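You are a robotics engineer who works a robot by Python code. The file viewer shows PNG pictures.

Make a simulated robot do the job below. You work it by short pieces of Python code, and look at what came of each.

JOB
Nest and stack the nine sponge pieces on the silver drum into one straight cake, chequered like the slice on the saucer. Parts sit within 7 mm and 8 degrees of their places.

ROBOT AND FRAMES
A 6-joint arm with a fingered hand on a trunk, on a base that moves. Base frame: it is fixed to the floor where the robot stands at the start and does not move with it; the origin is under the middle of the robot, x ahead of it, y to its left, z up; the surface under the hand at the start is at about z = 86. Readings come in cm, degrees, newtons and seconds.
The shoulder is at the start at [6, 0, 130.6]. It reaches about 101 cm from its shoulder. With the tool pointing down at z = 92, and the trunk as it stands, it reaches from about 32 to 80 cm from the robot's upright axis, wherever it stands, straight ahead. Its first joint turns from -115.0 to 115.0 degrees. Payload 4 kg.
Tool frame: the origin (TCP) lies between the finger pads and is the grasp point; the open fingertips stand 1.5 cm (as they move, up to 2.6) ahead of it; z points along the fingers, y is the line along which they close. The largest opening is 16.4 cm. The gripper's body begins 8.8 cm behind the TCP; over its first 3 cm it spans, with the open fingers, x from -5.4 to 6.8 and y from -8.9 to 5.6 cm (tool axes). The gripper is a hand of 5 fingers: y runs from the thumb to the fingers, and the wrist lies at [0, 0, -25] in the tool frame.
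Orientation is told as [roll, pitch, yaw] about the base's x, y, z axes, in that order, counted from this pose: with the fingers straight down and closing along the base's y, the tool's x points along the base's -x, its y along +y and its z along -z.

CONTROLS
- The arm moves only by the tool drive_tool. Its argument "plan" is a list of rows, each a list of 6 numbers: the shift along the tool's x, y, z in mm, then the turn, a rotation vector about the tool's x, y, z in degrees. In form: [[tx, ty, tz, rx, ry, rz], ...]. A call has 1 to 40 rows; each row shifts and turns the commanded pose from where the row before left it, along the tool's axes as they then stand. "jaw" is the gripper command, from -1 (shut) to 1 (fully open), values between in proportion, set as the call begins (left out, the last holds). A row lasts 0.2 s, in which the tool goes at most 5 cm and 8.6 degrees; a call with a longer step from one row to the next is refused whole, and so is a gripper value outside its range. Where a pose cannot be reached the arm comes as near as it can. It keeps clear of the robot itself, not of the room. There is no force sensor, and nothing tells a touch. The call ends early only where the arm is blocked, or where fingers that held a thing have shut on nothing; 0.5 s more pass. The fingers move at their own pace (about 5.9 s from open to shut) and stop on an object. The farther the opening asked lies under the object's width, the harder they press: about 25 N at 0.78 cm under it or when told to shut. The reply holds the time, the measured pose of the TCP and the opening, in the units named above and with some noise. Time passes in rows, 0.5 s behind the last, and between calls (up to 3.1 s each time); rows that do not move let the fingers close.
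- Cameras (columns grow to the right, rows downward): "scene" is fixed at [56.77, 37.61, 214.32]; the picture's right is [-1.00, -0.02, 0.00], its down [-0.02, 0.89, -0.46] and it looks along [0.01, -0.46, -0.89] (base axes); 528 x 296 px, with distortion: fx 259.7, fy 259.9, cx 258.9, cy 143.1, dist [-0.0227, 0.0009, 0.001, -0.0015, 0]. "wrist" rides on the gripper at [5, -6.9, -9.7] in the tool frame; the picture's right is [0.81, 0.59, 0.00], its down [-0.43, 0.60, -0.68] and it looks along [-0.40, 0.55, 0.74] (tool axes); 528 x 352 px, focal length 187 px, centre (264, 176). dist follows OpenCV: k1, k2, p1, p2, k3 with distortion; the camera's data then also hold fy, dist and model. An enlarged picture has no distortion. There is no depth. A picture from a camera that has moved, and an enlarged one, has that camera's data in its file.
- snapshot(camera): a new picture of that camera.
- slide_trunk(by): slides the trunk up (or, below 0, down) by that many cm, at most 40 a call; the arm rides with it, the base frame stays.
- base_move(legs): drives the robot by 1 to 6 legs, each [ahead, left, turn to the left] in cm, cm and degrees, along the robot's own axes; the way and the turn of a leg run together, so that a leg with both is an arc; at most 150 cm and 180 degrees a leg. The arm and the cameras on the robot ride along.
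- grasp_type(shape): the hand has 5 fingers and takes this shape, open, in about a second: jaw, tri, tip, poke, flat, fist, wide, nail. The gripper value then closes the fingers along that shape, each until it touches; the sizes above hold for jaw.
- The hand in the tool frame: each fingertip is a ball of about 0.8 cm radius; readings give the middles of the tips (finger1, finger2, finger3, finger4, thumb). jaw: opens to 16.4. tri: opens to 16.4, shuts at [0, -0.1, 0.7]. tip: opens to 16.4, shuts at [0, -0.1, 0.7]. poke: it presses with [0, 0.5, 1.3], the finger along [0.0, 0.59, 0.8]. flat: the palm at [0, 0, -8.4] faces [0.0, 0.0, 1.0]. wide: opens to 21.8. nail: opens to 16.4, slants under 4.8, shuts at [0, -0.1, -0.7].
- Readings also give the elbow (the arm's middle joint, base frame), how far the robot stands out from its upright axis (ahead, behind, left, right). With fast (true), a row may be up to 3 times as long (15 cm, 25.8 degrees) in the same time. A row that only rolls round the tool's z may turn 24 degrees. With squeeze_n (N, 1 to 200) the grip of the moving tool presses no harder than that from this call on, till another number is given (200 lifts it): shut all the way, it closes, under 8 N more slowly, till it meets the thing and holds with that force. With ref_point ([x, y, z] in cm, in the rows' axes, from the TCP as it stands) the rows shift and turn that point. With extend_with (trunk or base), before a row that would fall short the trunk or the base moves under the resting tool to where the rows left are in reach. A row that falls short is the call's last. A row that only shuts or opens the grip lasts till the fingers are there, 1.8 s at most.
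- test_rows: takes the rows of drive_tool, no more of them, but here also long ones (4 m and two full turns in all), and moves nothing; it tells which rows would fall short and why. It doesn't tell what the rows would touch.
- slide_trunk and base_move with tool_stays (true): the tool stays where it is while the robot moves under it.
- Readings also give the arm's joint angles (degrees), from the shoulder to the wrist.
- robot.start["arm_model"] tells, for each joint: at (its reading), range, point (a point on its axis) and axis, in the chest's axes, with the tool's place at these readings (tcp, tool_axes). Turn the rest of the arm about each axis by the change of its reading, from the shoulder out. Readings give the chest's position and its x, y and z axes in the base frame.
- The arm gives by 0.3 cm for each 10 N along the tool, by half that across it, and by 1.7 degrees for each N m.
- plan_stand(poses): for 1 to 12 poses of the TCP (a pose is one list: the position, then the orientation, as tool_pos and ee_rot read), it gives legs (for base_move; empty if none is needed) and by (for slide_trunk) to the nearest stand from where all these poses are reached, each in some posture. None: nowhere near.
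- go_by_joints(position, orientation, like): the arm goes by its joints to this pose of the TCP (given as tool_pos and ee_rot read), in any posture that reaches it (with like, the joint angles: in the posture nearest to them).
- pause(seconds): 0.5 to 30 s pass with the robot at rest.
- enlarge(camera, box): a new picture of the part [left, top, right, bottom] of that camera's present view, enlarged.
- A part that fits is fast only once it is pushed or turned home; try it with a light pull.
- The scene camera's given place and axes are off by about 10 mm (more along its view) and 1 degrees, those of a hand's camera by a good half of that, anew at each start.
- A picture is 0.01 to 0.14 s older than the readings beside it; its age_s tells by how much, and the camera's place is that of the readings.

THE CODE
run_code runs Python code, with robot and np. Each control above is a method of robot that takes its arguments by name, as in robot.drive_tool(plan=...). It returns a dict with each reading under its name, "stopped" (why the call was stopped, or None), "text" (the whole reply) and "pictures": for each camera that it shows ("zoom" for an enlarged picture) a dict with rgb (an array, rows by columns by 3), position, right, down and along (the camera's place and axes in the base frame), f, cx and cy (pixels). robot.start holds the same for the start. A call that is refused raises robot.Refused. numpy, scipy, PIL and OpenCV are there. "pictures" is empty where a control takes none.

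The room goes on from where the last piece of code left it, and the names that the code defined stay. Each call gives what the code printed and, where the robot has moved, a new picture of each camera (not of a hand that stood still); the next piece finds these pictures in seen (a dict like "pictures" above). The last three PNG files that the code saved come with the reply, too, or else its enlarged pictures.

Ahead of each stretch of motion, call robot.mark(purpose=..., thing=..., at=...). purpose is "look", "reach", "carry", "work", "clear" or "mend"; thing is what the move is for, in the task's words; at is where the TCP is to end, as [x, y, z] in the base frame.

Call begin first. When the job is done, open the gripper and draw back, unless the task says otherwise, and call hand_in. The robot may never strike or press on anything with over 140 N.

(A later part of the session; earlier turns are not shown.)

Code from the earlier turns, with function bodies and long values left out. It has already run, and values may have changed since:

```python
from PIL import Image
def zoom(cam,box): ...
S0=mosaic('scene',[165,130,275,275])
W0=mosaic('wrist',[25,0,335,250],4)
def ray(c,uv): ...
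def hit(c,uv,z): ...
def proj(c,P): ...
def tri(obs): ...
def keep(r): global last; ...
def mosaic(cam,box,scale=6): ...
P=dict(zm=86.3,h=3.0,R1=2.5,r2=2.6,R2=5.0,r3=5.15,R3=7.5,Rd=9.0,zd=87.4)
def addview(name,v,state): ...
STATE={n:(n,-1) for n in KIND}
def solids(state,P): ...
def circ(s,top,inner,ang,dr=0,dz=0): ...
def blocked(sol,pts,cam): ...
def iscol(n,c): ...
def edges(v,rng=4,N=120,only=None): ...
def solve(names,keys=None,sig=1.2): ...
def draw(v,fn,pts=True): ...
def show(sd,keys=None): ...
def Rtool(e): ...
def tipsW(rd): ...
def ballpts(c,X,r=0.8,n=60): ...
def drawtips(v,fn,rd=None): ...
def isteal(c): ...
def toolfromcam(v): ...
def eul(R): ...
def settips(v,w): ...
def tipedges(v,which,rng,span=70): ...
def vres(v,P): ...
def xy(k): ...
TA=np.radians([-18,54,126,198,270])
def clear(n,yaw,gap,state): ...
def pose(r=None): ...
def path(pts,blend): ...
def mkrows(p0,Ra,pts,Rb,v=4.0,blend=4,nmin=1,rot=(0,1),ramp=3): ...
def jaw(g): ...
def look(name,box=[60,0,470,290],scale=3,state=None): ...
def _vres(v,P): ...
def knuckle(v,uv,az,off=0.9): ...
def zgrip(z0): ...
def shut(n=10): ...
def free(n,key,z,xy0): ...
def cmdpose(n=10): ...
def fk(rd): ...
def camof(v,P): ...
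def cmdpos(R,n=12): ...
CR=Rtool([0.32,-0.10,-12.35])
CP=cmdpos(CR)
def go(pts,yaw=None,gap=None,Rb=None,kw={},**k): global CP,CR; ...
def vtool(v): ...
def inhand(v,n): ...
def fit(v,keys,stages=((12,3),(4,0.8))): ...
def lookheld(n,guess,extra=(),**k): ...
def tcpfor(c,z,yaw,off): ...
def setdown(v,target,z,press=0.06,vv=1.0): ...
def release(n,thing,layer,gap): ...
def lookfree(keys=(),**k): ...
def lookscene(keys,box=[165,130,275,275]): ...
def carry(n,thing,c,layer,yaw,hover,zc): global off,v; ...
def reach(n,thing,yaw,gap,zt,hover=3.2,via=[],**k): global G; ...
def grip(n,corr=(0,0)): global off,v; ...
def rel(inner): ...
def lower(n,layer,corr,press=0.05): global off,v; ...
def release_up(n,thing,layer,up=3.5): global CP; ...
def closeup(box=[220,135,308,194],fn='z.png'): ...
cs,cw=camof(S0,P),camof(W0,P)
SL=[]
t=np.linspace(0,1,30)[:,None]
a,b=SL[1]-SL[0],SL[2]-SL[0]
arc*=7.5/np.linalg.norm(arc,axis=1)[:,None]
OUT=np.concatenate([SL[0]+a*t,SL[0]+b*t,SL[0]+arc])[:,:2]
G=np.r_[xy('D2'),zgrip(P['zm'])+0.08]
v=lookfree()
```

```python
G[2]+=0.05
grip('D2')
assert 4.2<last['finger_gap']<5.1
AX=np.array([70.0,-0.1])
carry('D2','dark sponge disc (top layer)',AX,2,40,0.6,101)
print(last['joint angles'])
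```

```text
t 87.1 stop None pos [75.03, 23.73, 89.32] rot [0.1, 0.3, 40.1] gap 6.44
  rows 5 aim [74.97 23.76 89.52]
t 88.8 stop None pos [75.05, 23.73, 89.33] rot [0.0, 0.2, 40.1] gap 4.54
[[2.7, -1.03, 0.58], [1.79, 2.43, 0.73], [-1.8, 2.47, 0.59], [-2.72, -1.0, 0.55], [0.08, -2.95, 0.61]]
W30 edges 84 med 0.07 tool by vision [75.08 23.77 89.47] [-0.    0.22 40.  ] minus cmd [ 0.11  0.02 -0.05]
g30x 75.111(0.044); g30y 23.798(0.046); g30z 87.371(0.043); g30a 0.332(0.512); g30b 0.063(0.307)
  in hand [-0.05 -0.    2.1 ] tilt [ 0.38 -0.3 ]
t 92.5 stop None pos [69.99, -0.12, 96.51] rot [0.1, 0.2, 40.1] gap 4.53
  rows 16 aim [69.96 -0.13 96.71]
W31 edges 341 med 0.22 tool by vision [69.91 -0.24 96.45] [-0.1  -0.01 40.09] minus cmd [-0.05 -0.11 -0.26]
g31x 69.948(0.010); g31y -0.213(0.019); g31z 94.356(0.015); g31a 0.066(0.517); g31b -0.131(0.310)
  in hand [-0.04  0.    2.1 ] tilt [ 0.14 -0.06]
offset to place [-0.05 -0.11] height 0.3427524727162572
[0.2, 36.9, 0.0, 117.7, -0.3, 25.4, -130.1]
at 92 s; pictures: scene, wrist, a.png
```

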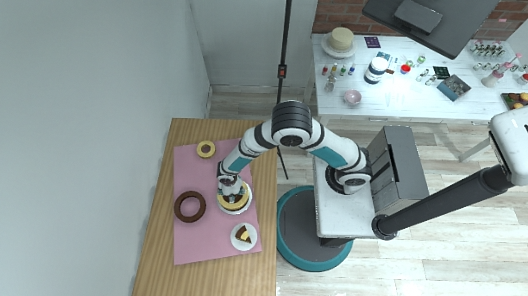

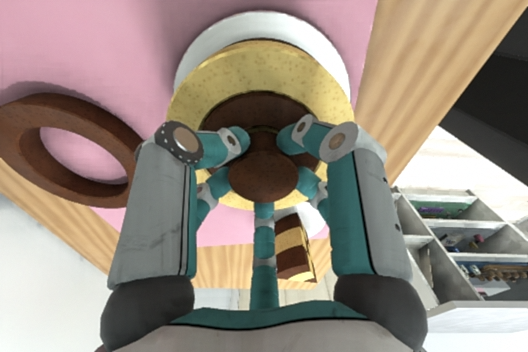

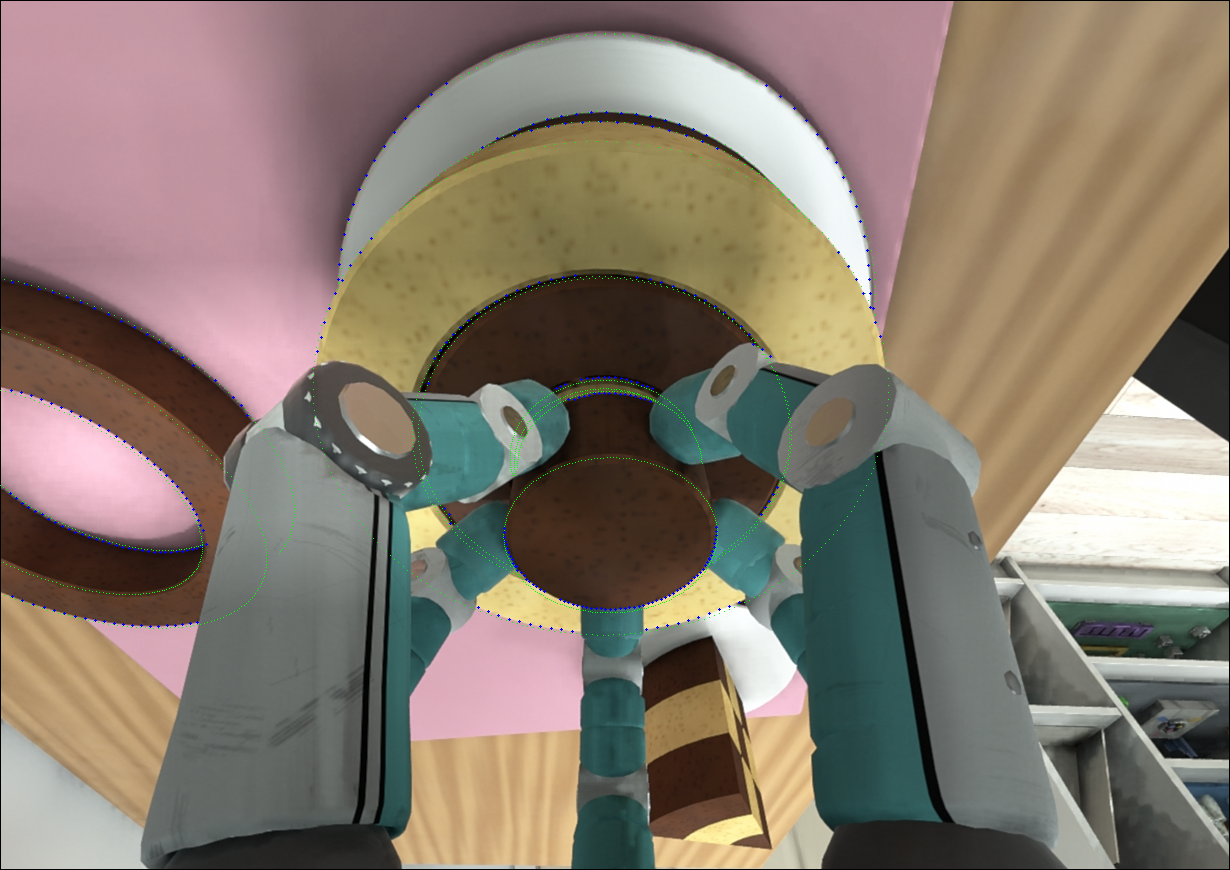

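```python
assert lower('D2',2,(0.0,0.03),press=0.12)
release('D2','dark sponge disc (top layer)',2,6.4);P['pD2x'],P['pD2y']=map(float,xy(v['key']))
reach('MY1','light middle sponge ring (top layer)',25,11.6,102.3)
lookscene(['pD2','pLY','pMD','pL1']);print(xy('drum'))
v=lookfree()
```

```text
t 93.1 stop None pos [70.0, -0.08, 96.14] rot [0.1, 0.2, 40.1] gap 4.53
  rows 2 aim [69.96 -0.1  96.25]
W32 edges 329 med 0.22 tool by vision [69.91 -0.19 96.09] [-0.03  0.03 40.13] minus cmd [-0.06 -0.1  -0.16]
g32x 69.939(0.011); g32y -0.161(0.020); g32z 94.000(0.016); g32a -0.112(0.530); g32b -0.125(0.334)
  in hand [-0.05  0.01  2.09] tilt [0.05 0.13]
height over seat -0.013844677286711793 off drum centre [-0.04 -0.05]
t 94.5 stop None pos [69.99, -0.08, 96.13] rot [0.1, 0.2, 40.1] gap 6.36
t 98.5 stop None pos [86.79, -24.86, 92.57] rot [-0.3, 0.1, 25.2] gap 11.44
  rows 15 aim [ 86.78 -24.84  92.59]
[[6.24, -2.01, 0.71], [3.7, 5.37, 0.78], [-3.76, 5.29, 0.71], [-6.17, -1.98, 0.69], [0.06, -6.56, 0.7]]
pD2x 69.998(0.027); pD2y -0.187(0.014); pLYx 70.114(0.010); pLYy -0.080(0.009); pMDx 70.146(0.017); pMDy -0.233(0.013); pL1x 69.982(0.017); pL1y -0.013(0.014)
[69.98 -0.11]
W34 edges 316 med 0.2 tool by vision [ 86.76 -24.77  92.51] [-0.28  0.03 25.24] minus cmd [-0.02  0.07 -0.08]
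at 99 s; pictures: scene, wrist, s.png, a.png
```

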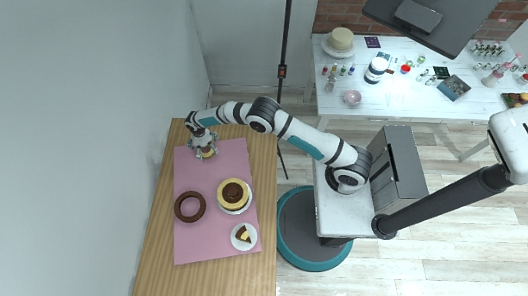

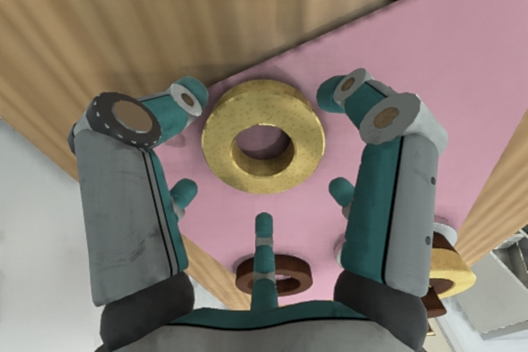

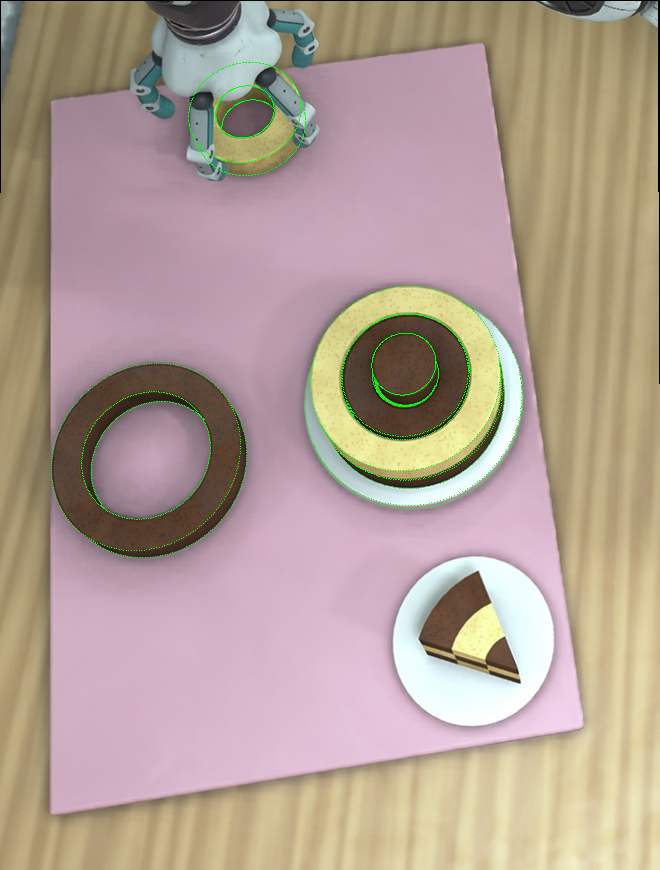

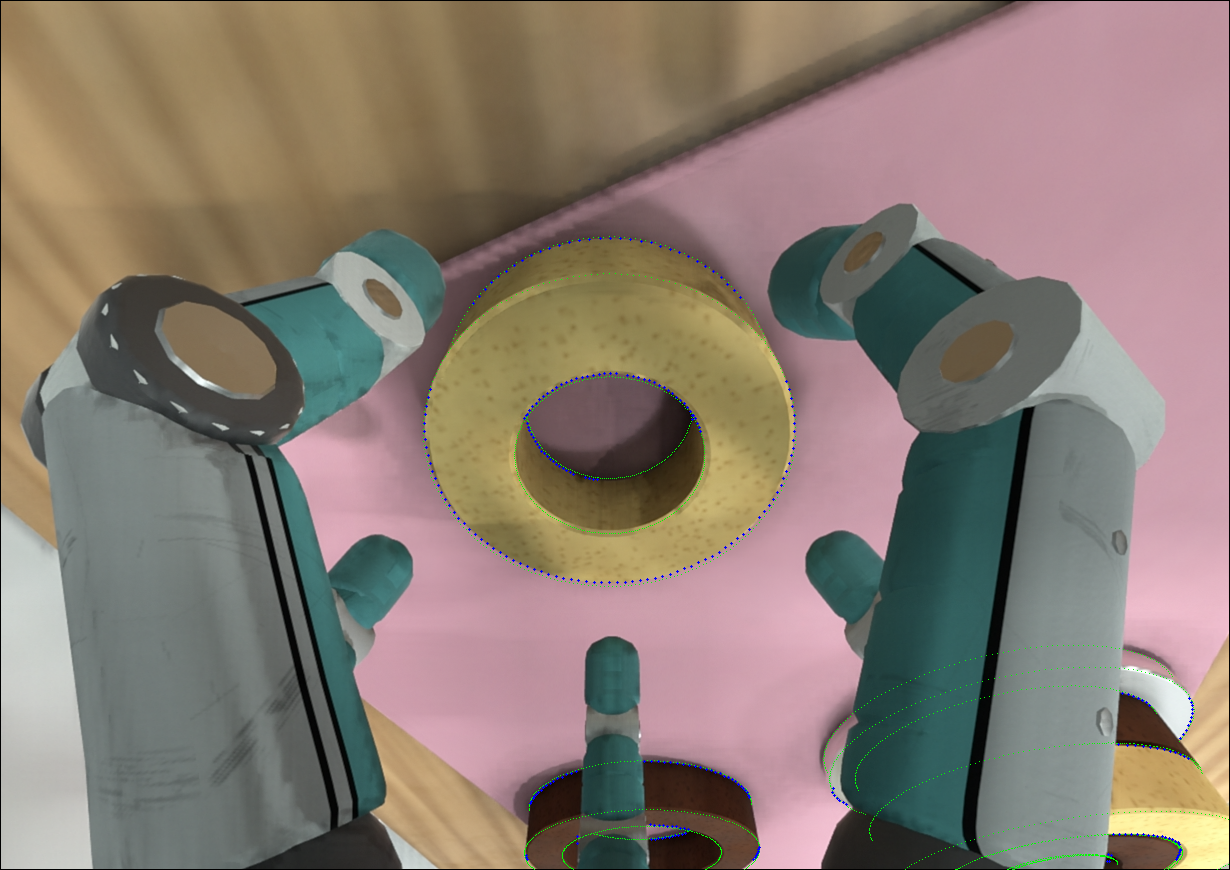

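```python
P['pD2x'],P['pD2y']=69.97,-0.175
G[2]+=0.08
grip('MY1')
assert 9<last['finger_gap']<10.2
carry('MY1','light middle sponge ring (top layer)',xy('pD2')+[0,0.04],2,25,P['h']+0.7,102)
closeup()
```

```text
t 99.8 stop None pos [86.8, -24.75, 89.42] rot [-0.3, 0.1, 25.2] gap 11.44
  rows 5 aim [ 86.78 -24.84  89.47]
t 101.7 stop None pos [86.79, -24.76, 89.38] rot [-0.2, 0.1, 25.2] gap 9.3
[[5.11, -1.65, 0.6], [3.19, 4.29, 0.61], [-3.21, 4.46, 0.62], [-5.28, -1.71, 0.58], [-0.04, -5.39, 0.57]]
W35 edges 221 med 0.16 tool by vision [ 86.72 -24.87  89.46] [-0.13  0.09 25.28] minus cmd [-0.06 -0.04 -0.01]
g35x 86.847(0.024); g35y -24.874(0.026); g35z 87.344(0.022); g35a 0.107(0.083); g35b 0.187(0.085)
  in hand [-0.12 -0.05  2.12] tilt [-0.04 -0.31]
t 106.3 stop None pos [69.64, -0.02, 99.46] rot [-0.1, 0.0, 25.2] gap 9.3
  rows 18 aim [69.84 -0.14 99.59]
W36 edges 314 med 0.39 tool by vision [69.65 -0.19 99.48] [-0.04 -0.17 25.04] minus cmd [-0.19 -0.06 -0.11]
g36x 69.806(0.006); g36y -0.204(0.008); g36z 97.363(0.013); g36a 0.103(0.095); g36b 0.119(0.093)
  in hand [-0.13 -0.07  2.12] tilt [-0.23 -0.19]
offset to place [-0.16 -0.07] height 3.3500048087873475
at 106 s; pictures: scene, wrist, a.png, z.png
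```

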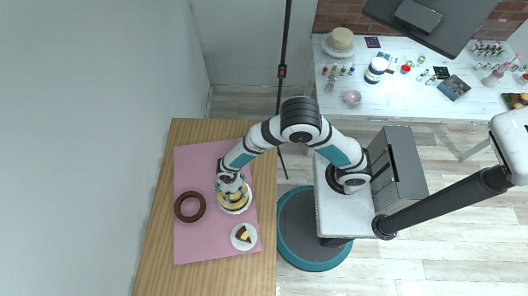

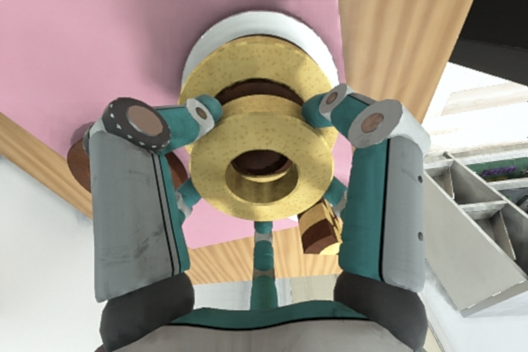

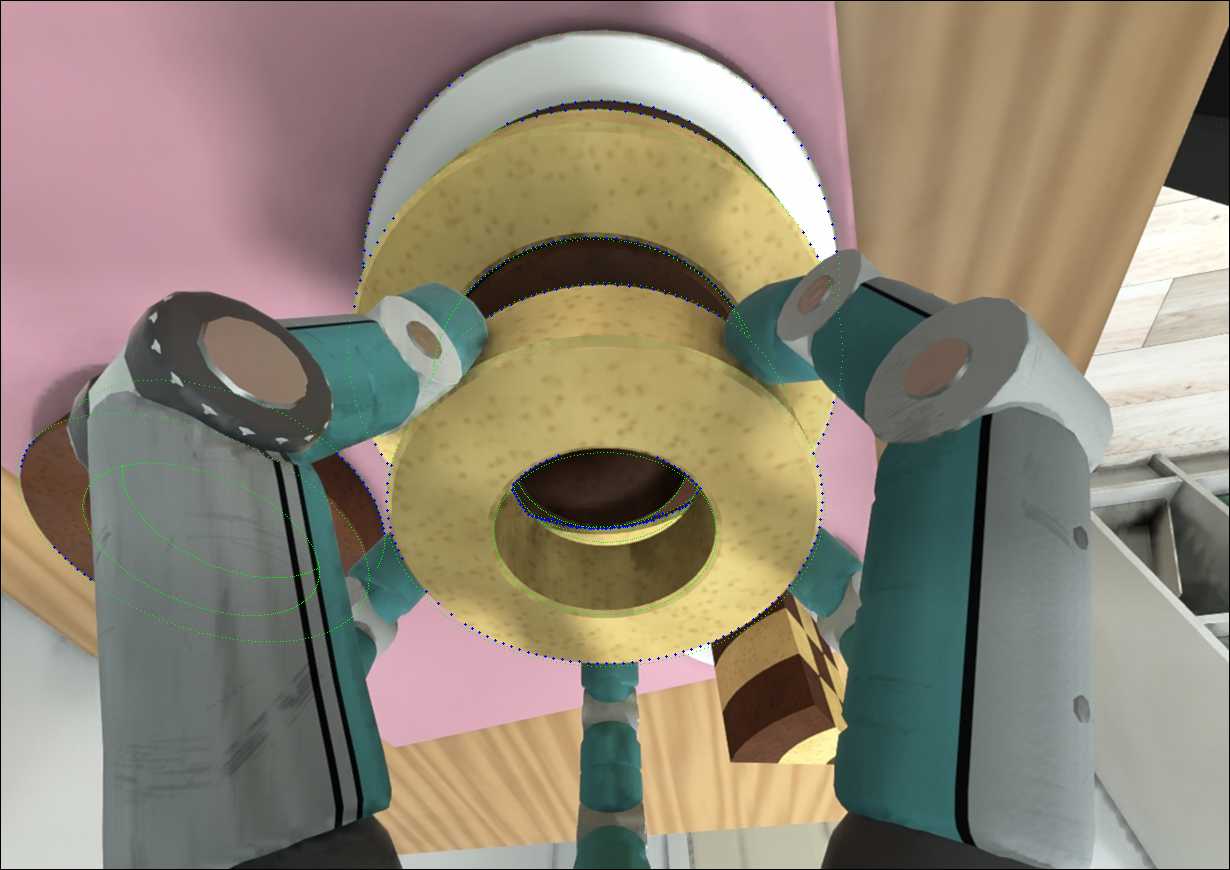

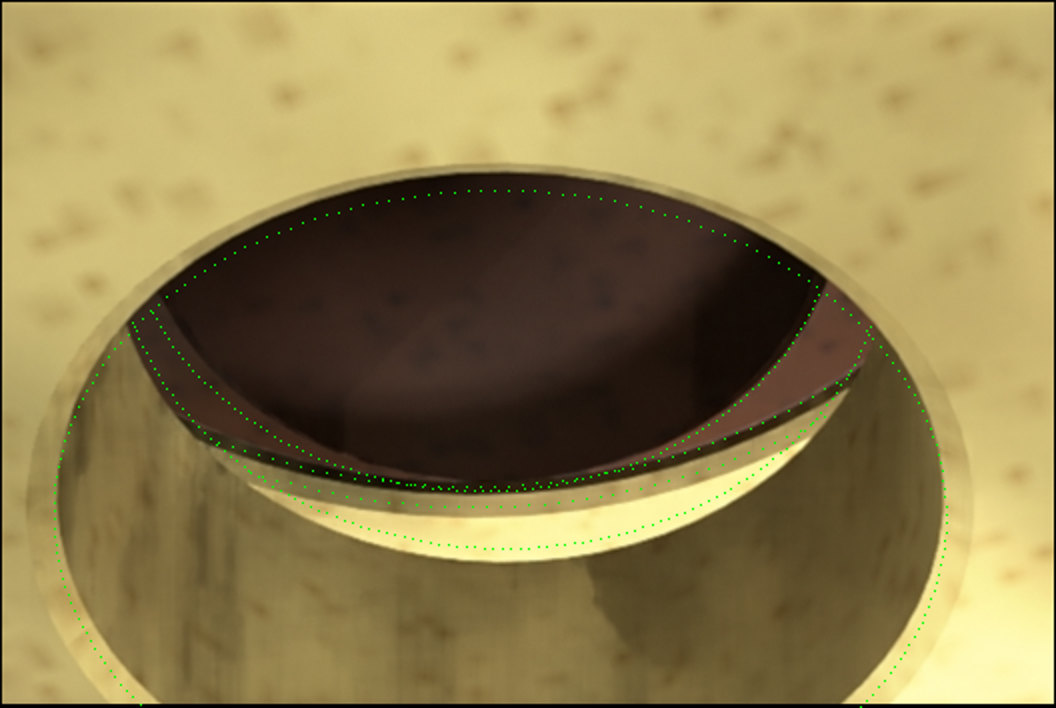

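```python
P['pD2x'],P['pD2y']=69.92,-0.165
assert lower('MY1',2,(0.04,0.01),press=0.1)
Image.open('a.png').save('seat.png')
release('MY1','light middle sponge ring (top layer)',2,11.2);P['pMY1x'],P['pMY1y']=map(float,xy(v['key']))
reach('L2','dark outer sponge ring (top layer)',25,16.4,102.3)
lookscene(['pMY1','pLY']);print(xy('drum'))
v=lookfree()
```

```text
t 108.2 stop None pos [69.84, -0.2, 96.16] rot [-0.2, 0.0, 25.1] gap 9.31
  rows 7 aim [69.88 -0.13 96.14]
W37 edges 270 med 0.33 tool by vision [69.83 -0.14 96.07] [-0.22 -0.24 25.05] minus cmd [-0.05 -0.01 -0.08]
g37x 70.002(0.006); g37y -0.177(0.008); g37z 93.974(0.010); g37a -0.130(0.096); g37b -0.112(0.094)
  in hand [-0.13 -0.09  2.1 ] tilt [-0.19 -0.06]
height over seat -0.03909574605709931 off drum centre [ 0.03 -0.07]
t 109.5 stop None pos [69.87, -0.16, 96.08] rot [-0.1, 0.0, 25.2] gap 11.07
t 112.7 stop None pos [90.84, 5.77, 92.49] rot [-0.1, 0.0, 25.1] gap 16.35
  rows 13 aim [90.7   5.81 92.59]
[[8.61, -2.76, 0.57], [5.29, 7.27, 0.74], [-5.37, 7.33, 0.65], [-8.54, -2.86, 0.69], [-0.03, -9.0, 0.56]]
pMY1x 69.966(0.014); pMY1y -0.144(0.012); pLYx 70.137(0.012); pLYy -0.068(0.011)
[69.98 -0.11]
W39 edges 228 med 0.14 tool by vision [90.72  5.8  92.52] [-0.02  0.03 25.03] minus cmd [ 0.02 -0.01 -0.07]
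at 113 s; pictures: scene, wrist, seat.png, s.png, a.png
```

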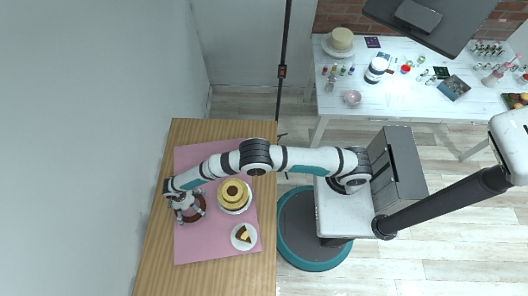

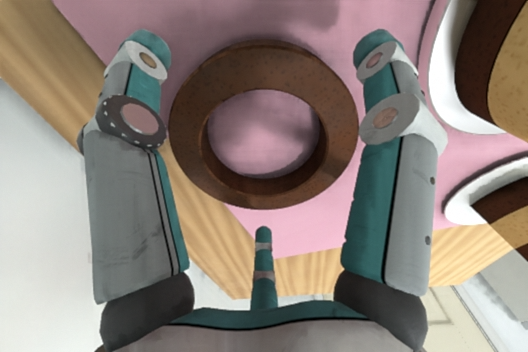

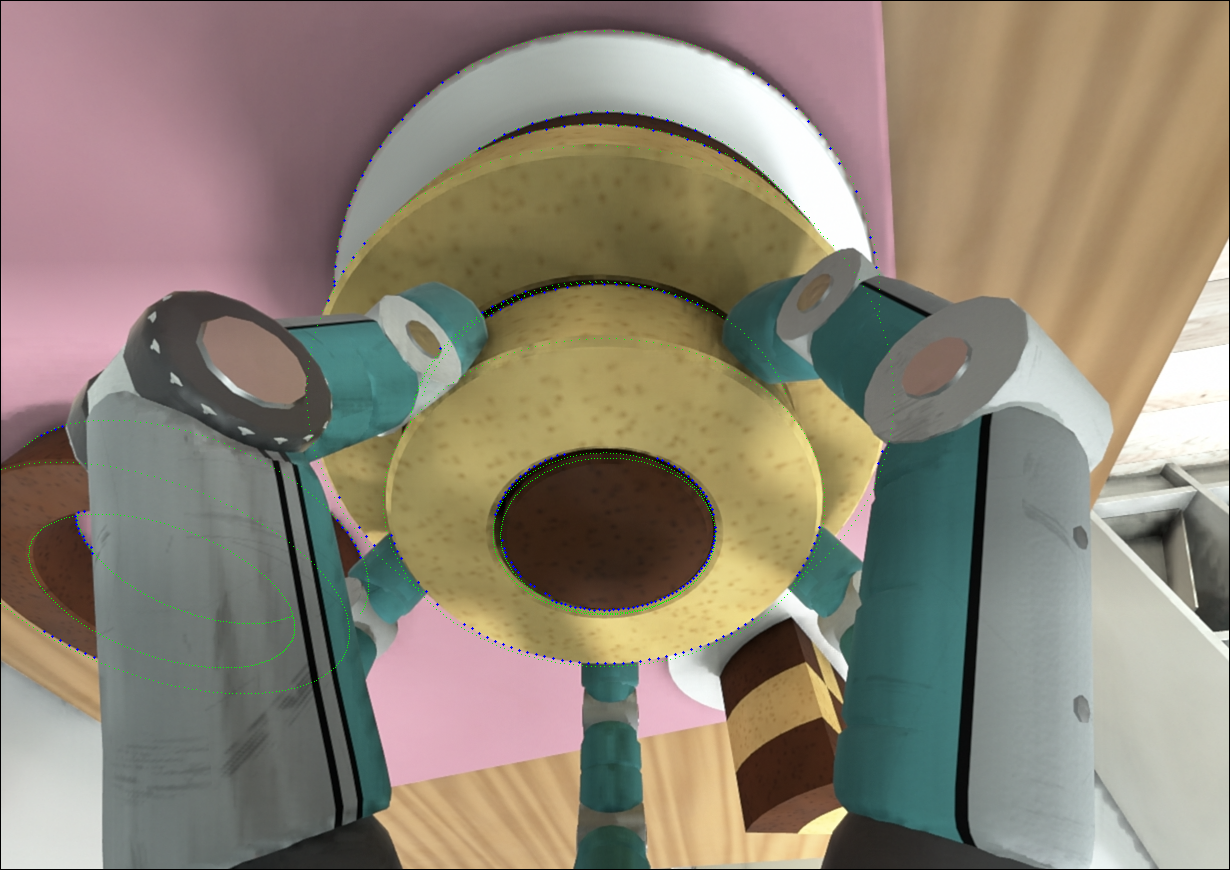

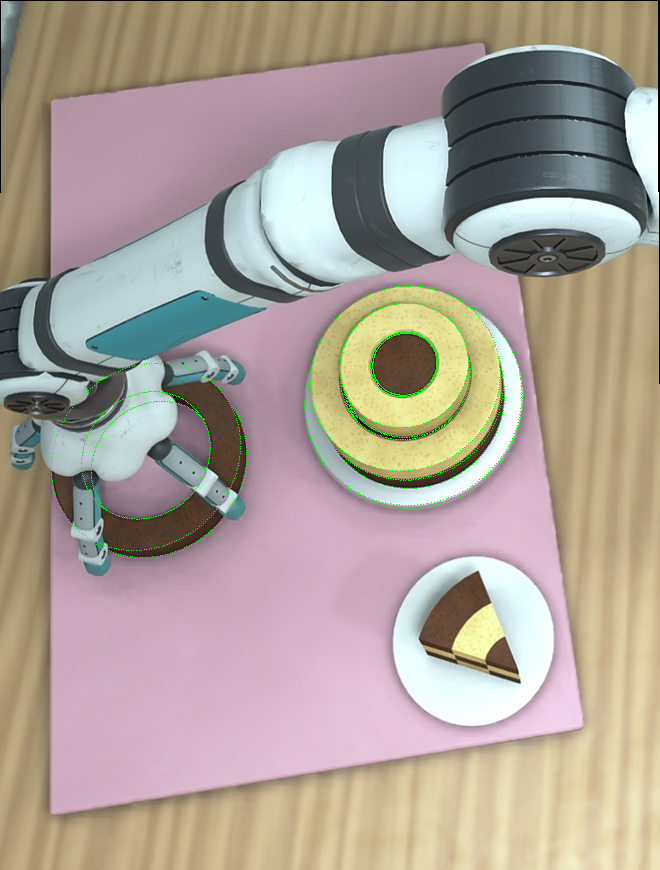

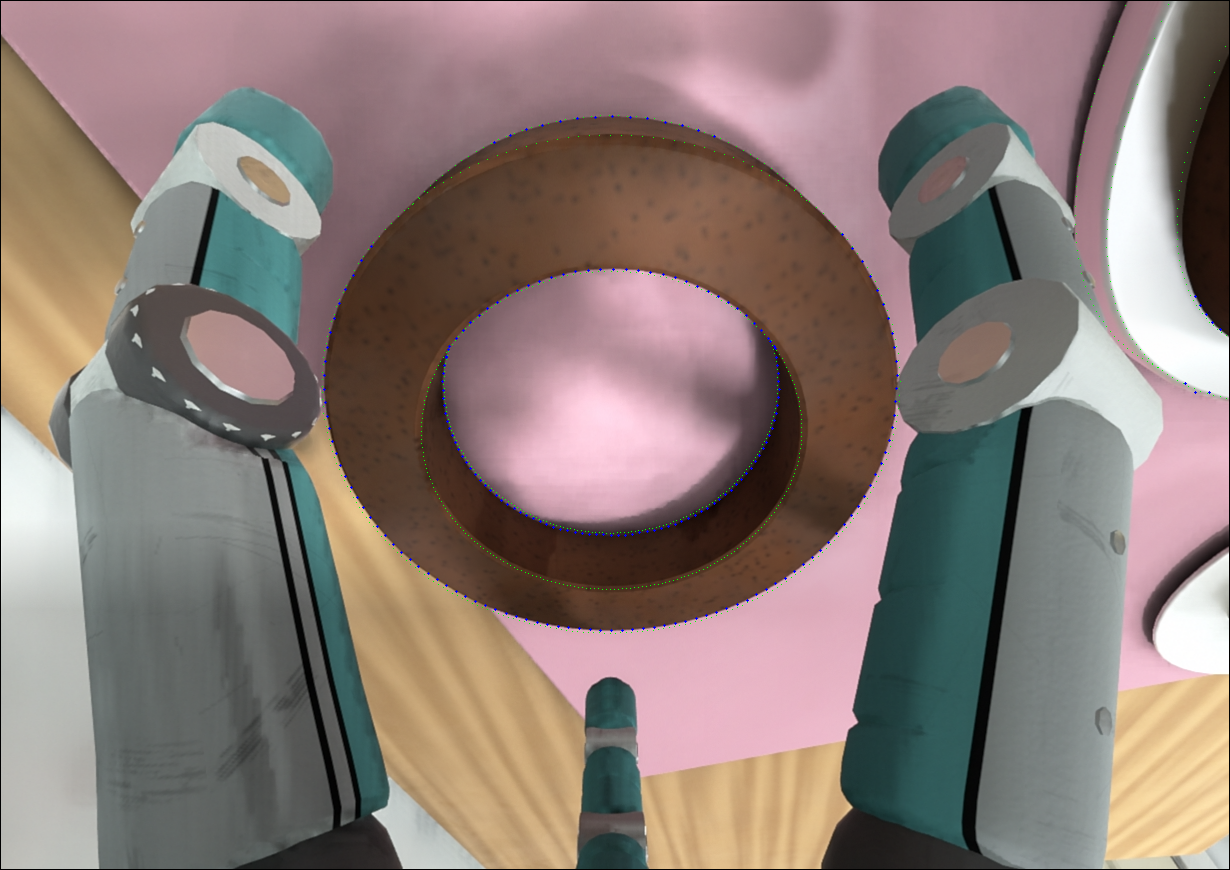

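```python
G[2]+=0.05
grip('L2')
assert 14.2<last['finger_gap']<15.2
carry('L2','dark outer sponge ring (top layer)',xy('pMY1')+[0.04,0.0],2,25,P['h']+0.75,102)
rel(['pMY1'])
```

```text
t 114.1 stop None pos [90.75, 5.72, 89.16] rot [-0.1, 0.0, 25.2] gap 16.35
  rows 5 aim [90.7   5.81 89.44]
t 115.8 stop None pos [90.76, 5.72, 89.18] rot [-0.2, 0.0, 25.1] gap 14.59
[[7.49, -2.28, 0.73], [4.66, 6.41, 0.71], [-4.7, 6.61, 0.73], [-7.66, -2.48, 0.72], [-0.01, -7.93, 0.72]]
W40 edges 168 med 0.15 tool by vision [90.67  5.7  89.2 ] [-0.24  0.04 25.22] minus cmd [-0.02 -0.11 -0.25]
g40x 90.762(0.043); g40y 5.746(0.042); g40z 87.211(0.041); g40a -0.110(0.073); g40b -0.011(0.078)
  in hand [-0.1   0.01  1.99] tilt [-0.   -0.14]
t 119.3 stop None pos [69.82, -0.34, 99.41] rot [0.0, 0.3, 25.1] gap 14.54
  rows 15 aim [69.92 -0.2  99.51]
W41 edges 367 med 0.38 tool by vision [69.75 -0.26 99.43] [ 0.06  0.24 25.11] minus cmd [-0.17 -0.07 -0.09]
g41x 69.831(0.006); g41y -0.200(0.007); g41z 97.451(0.010); g41a 0.056(0.060); g41b 0.308(0.072)
  in hand [-0.11  0.02  1.98] tilt [-0.02 -0.12]
offset to place [-0.18 -0.06] height 3.4379242982274016
W41 edges 376 med 0.3 tool by vision [69.8  -0.29 99.42] [ 0.12  0.26 25.08] minus cmd [-0.12 -0.1  -0.09]
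g41x 69.879(0.007); g41y -0.227(0.008); g41z 97.446(0.011); g41a 0.112(0.062); g41b 0.329(0.071); pMY1x 70.027(0.008); pMY1y -0.176(0.009)
ring minus inner [-0.15 -0.05] inner minus drum [ 0.05 -0.07]
at 119 s; pictures: scene, wrist, a.png
```

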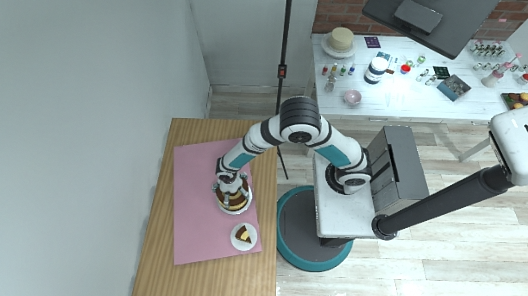

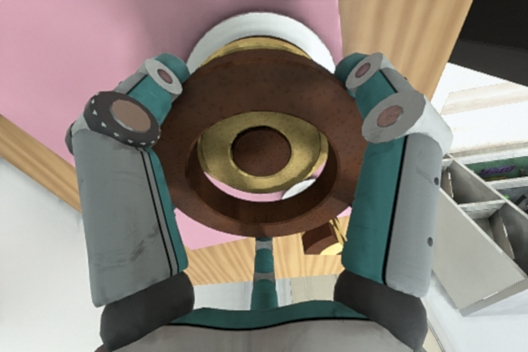

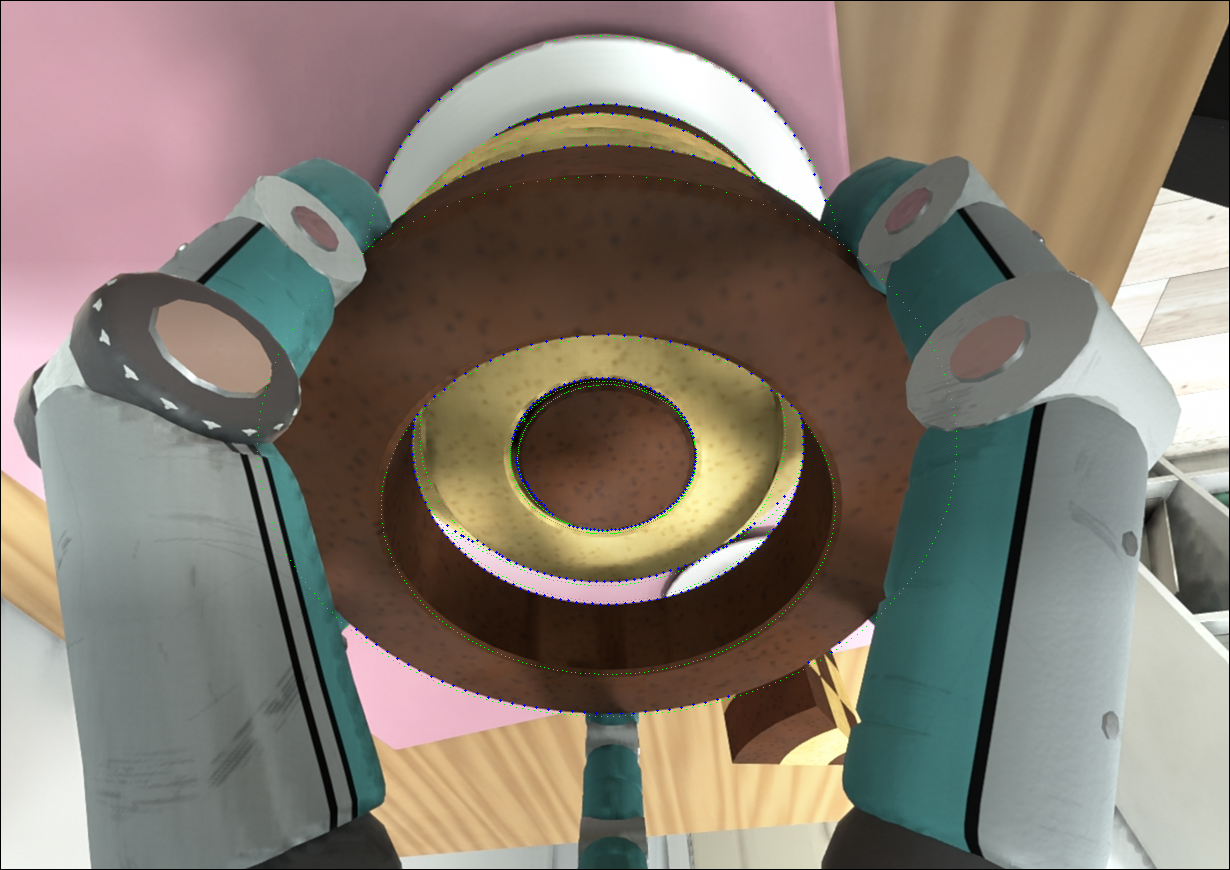

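```python
print(lower('L2',2,(0.04,0.04),press=0.1))
```

```text
t 121.4 stop None pos [69.89, -0.2, 96.05] rot [-0.2, 0.0, 24.9] gap 14.54
  rows 8 aim [69.96 -0.16 95.98]
W42 edges 269 med 0.38 tool by vision [69.99 -0.25 95.94] [-0.09  0.09 25.01] minus cmd [ 0.03 -0.09 -0.05]
g42x 70.093(0.007); g42y -0.218(0.006); g42z 94.048(0.011); g42a -0.548(0.084); g42b 0.802(0.089)
  in hand [-0.11 -0.01  1.89] tilt [-0.87  0.07]
height over seat 0.03449947542995435 off drum centre [ 0.12 -0.11]
True
at 121 s; pictures: scene, wrist, a.png
```

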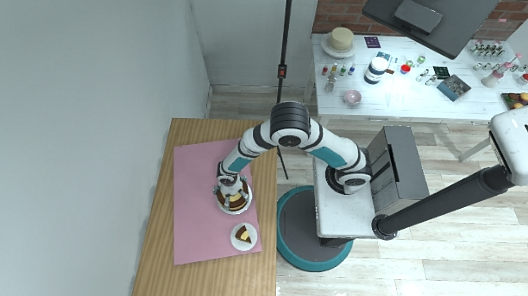

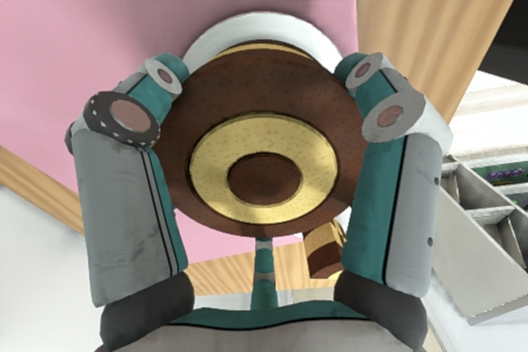

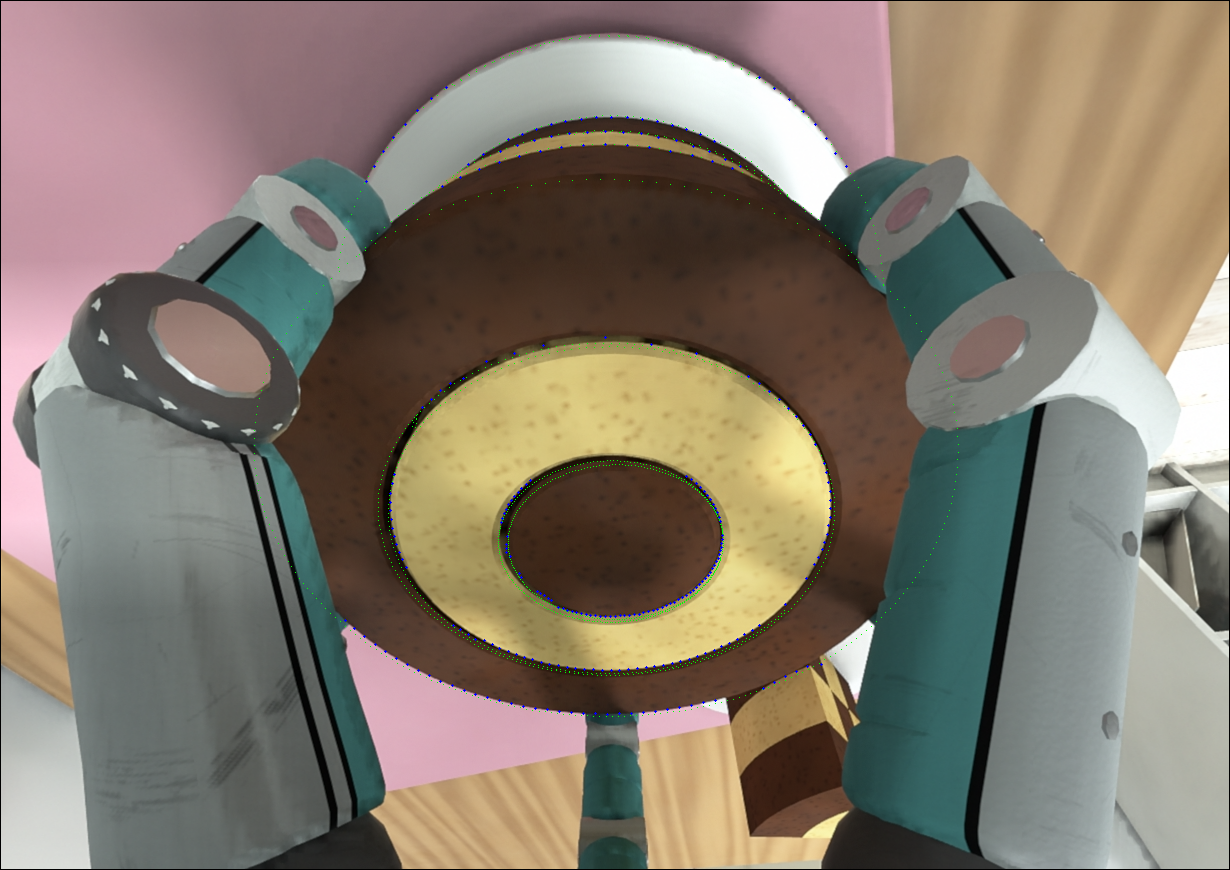

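```python
STATE['L2']=('pL2',2);P['pL2x'],P['pL2y']=map(float,xy(v['key']))
T=np.array([64.,-16,113]);rows=[[0]*6]+mkrows(CP,CR,[CP+[0,0,9],T],CR,v=3.2,blend=[(5,6)])
t=robot.test_rows(plan=rows)['text'];assert 'every row' in t,t
robot.mark(purpose='clear',thing='finished cake',at=T.tolist())
r=keep(robot.drive_tool(plan=rows,jaw=1));CP=T
s=lookscene(['pL2','pMY1','pLY','pL1'])
v=lookfree(['pL2'])
ks=['pL1','pLY','pL2','pMY1','pD2']
sd=solve([s['name'],v['name']],keys=[k+c for k in ks for c in 'xy']+[v['name']+'_%d'%i for i in range(6)],sig=0.8)
for n in STATE: print(n,STATE[n][1],'mm off drum axis',round(10*np.linalg.norm(xy('p'+n)-xy('drum')),1))
Image.fromarray(s['rgb']).save('s.png');draw(v,'a.png',False)
```

```text
t 126.0 stop None pos [64.07, -16.09, 113.0] rot [0.1, 0.2, 25.1] gap 16.4
pL2x 70.033(0.016); pL2y -0.130(0.016); pMY1x 69.935(0.016); pMY1y -0.062(0.016); pLYx 70.109(0.023); pLYy 0.086(0.020); pL1x 69.945(0.022); pL1y 0.110(0.019)
W44 edges 453 med 0.47 tool by vision [ 64.1  -16.01 112.93] [-0.06  0.16 25.22] minus cmd [ 0.1  -0.01 -0.07]
pL2x 70.030(0.010); pL2y -0.091(0.011)
D1 0 mm off drum axis 2.3
DY 1 mm off drum axis 1.1
D2 2 mm off drum axis 0.9
MY1 2 mm off drum axis 0.5
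MY2 0 mm off drum axis 1.6
MD 1 mm off drum axis 2.1
L1 0 mm off drum axis 1.8
L2 2 mm off drum axis 0.6
LY 1 mm off drum axis 1.2
at 126 s; pictures: scene, wrist, s.png, a.png
```

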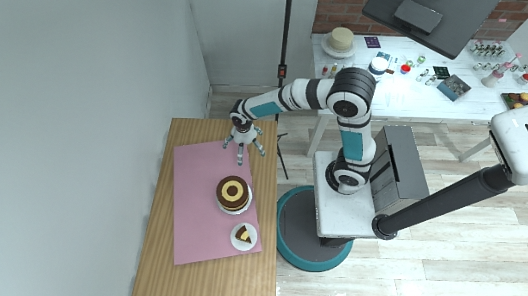

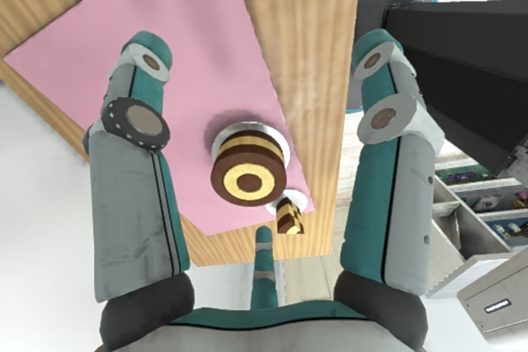

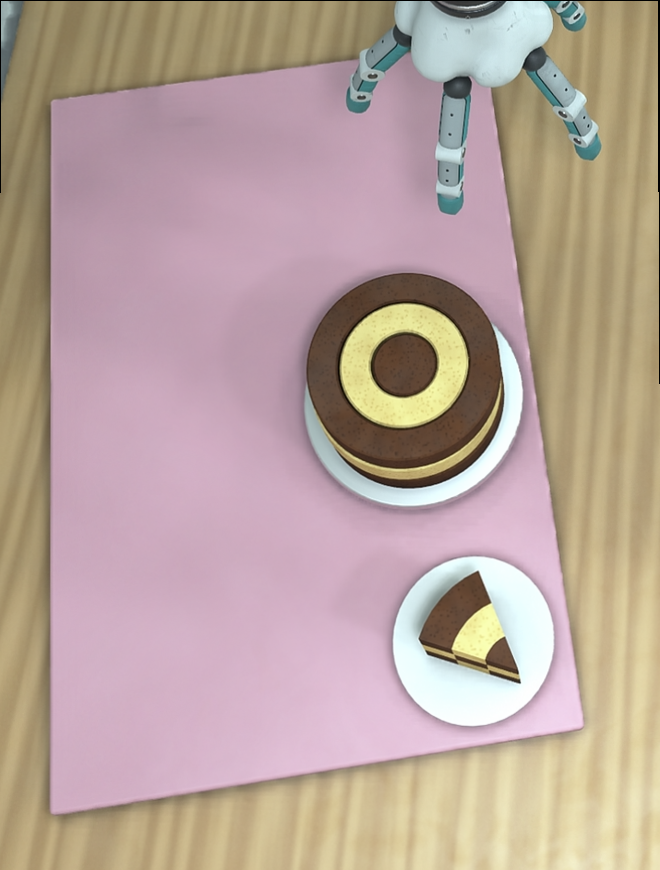

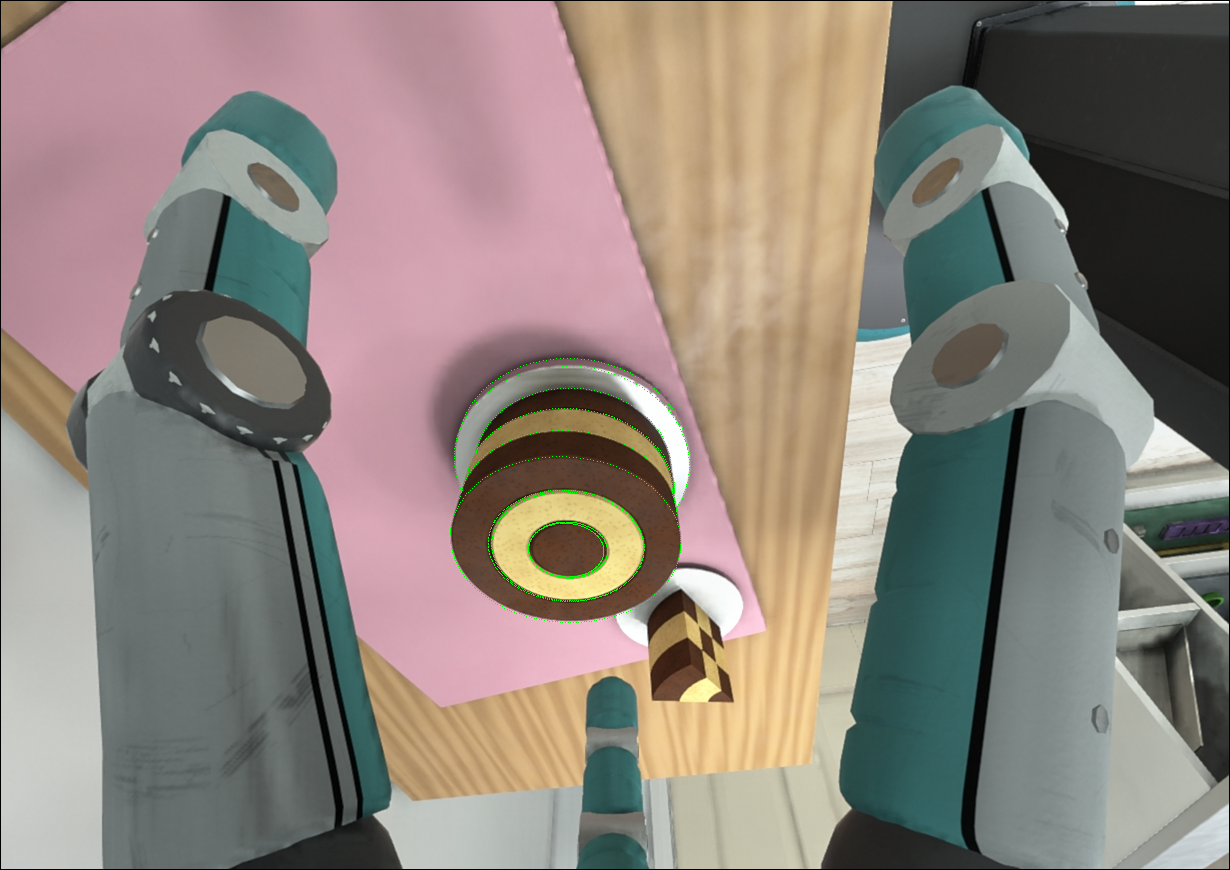

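Request:
hand_in()

```text
Handed in.
```

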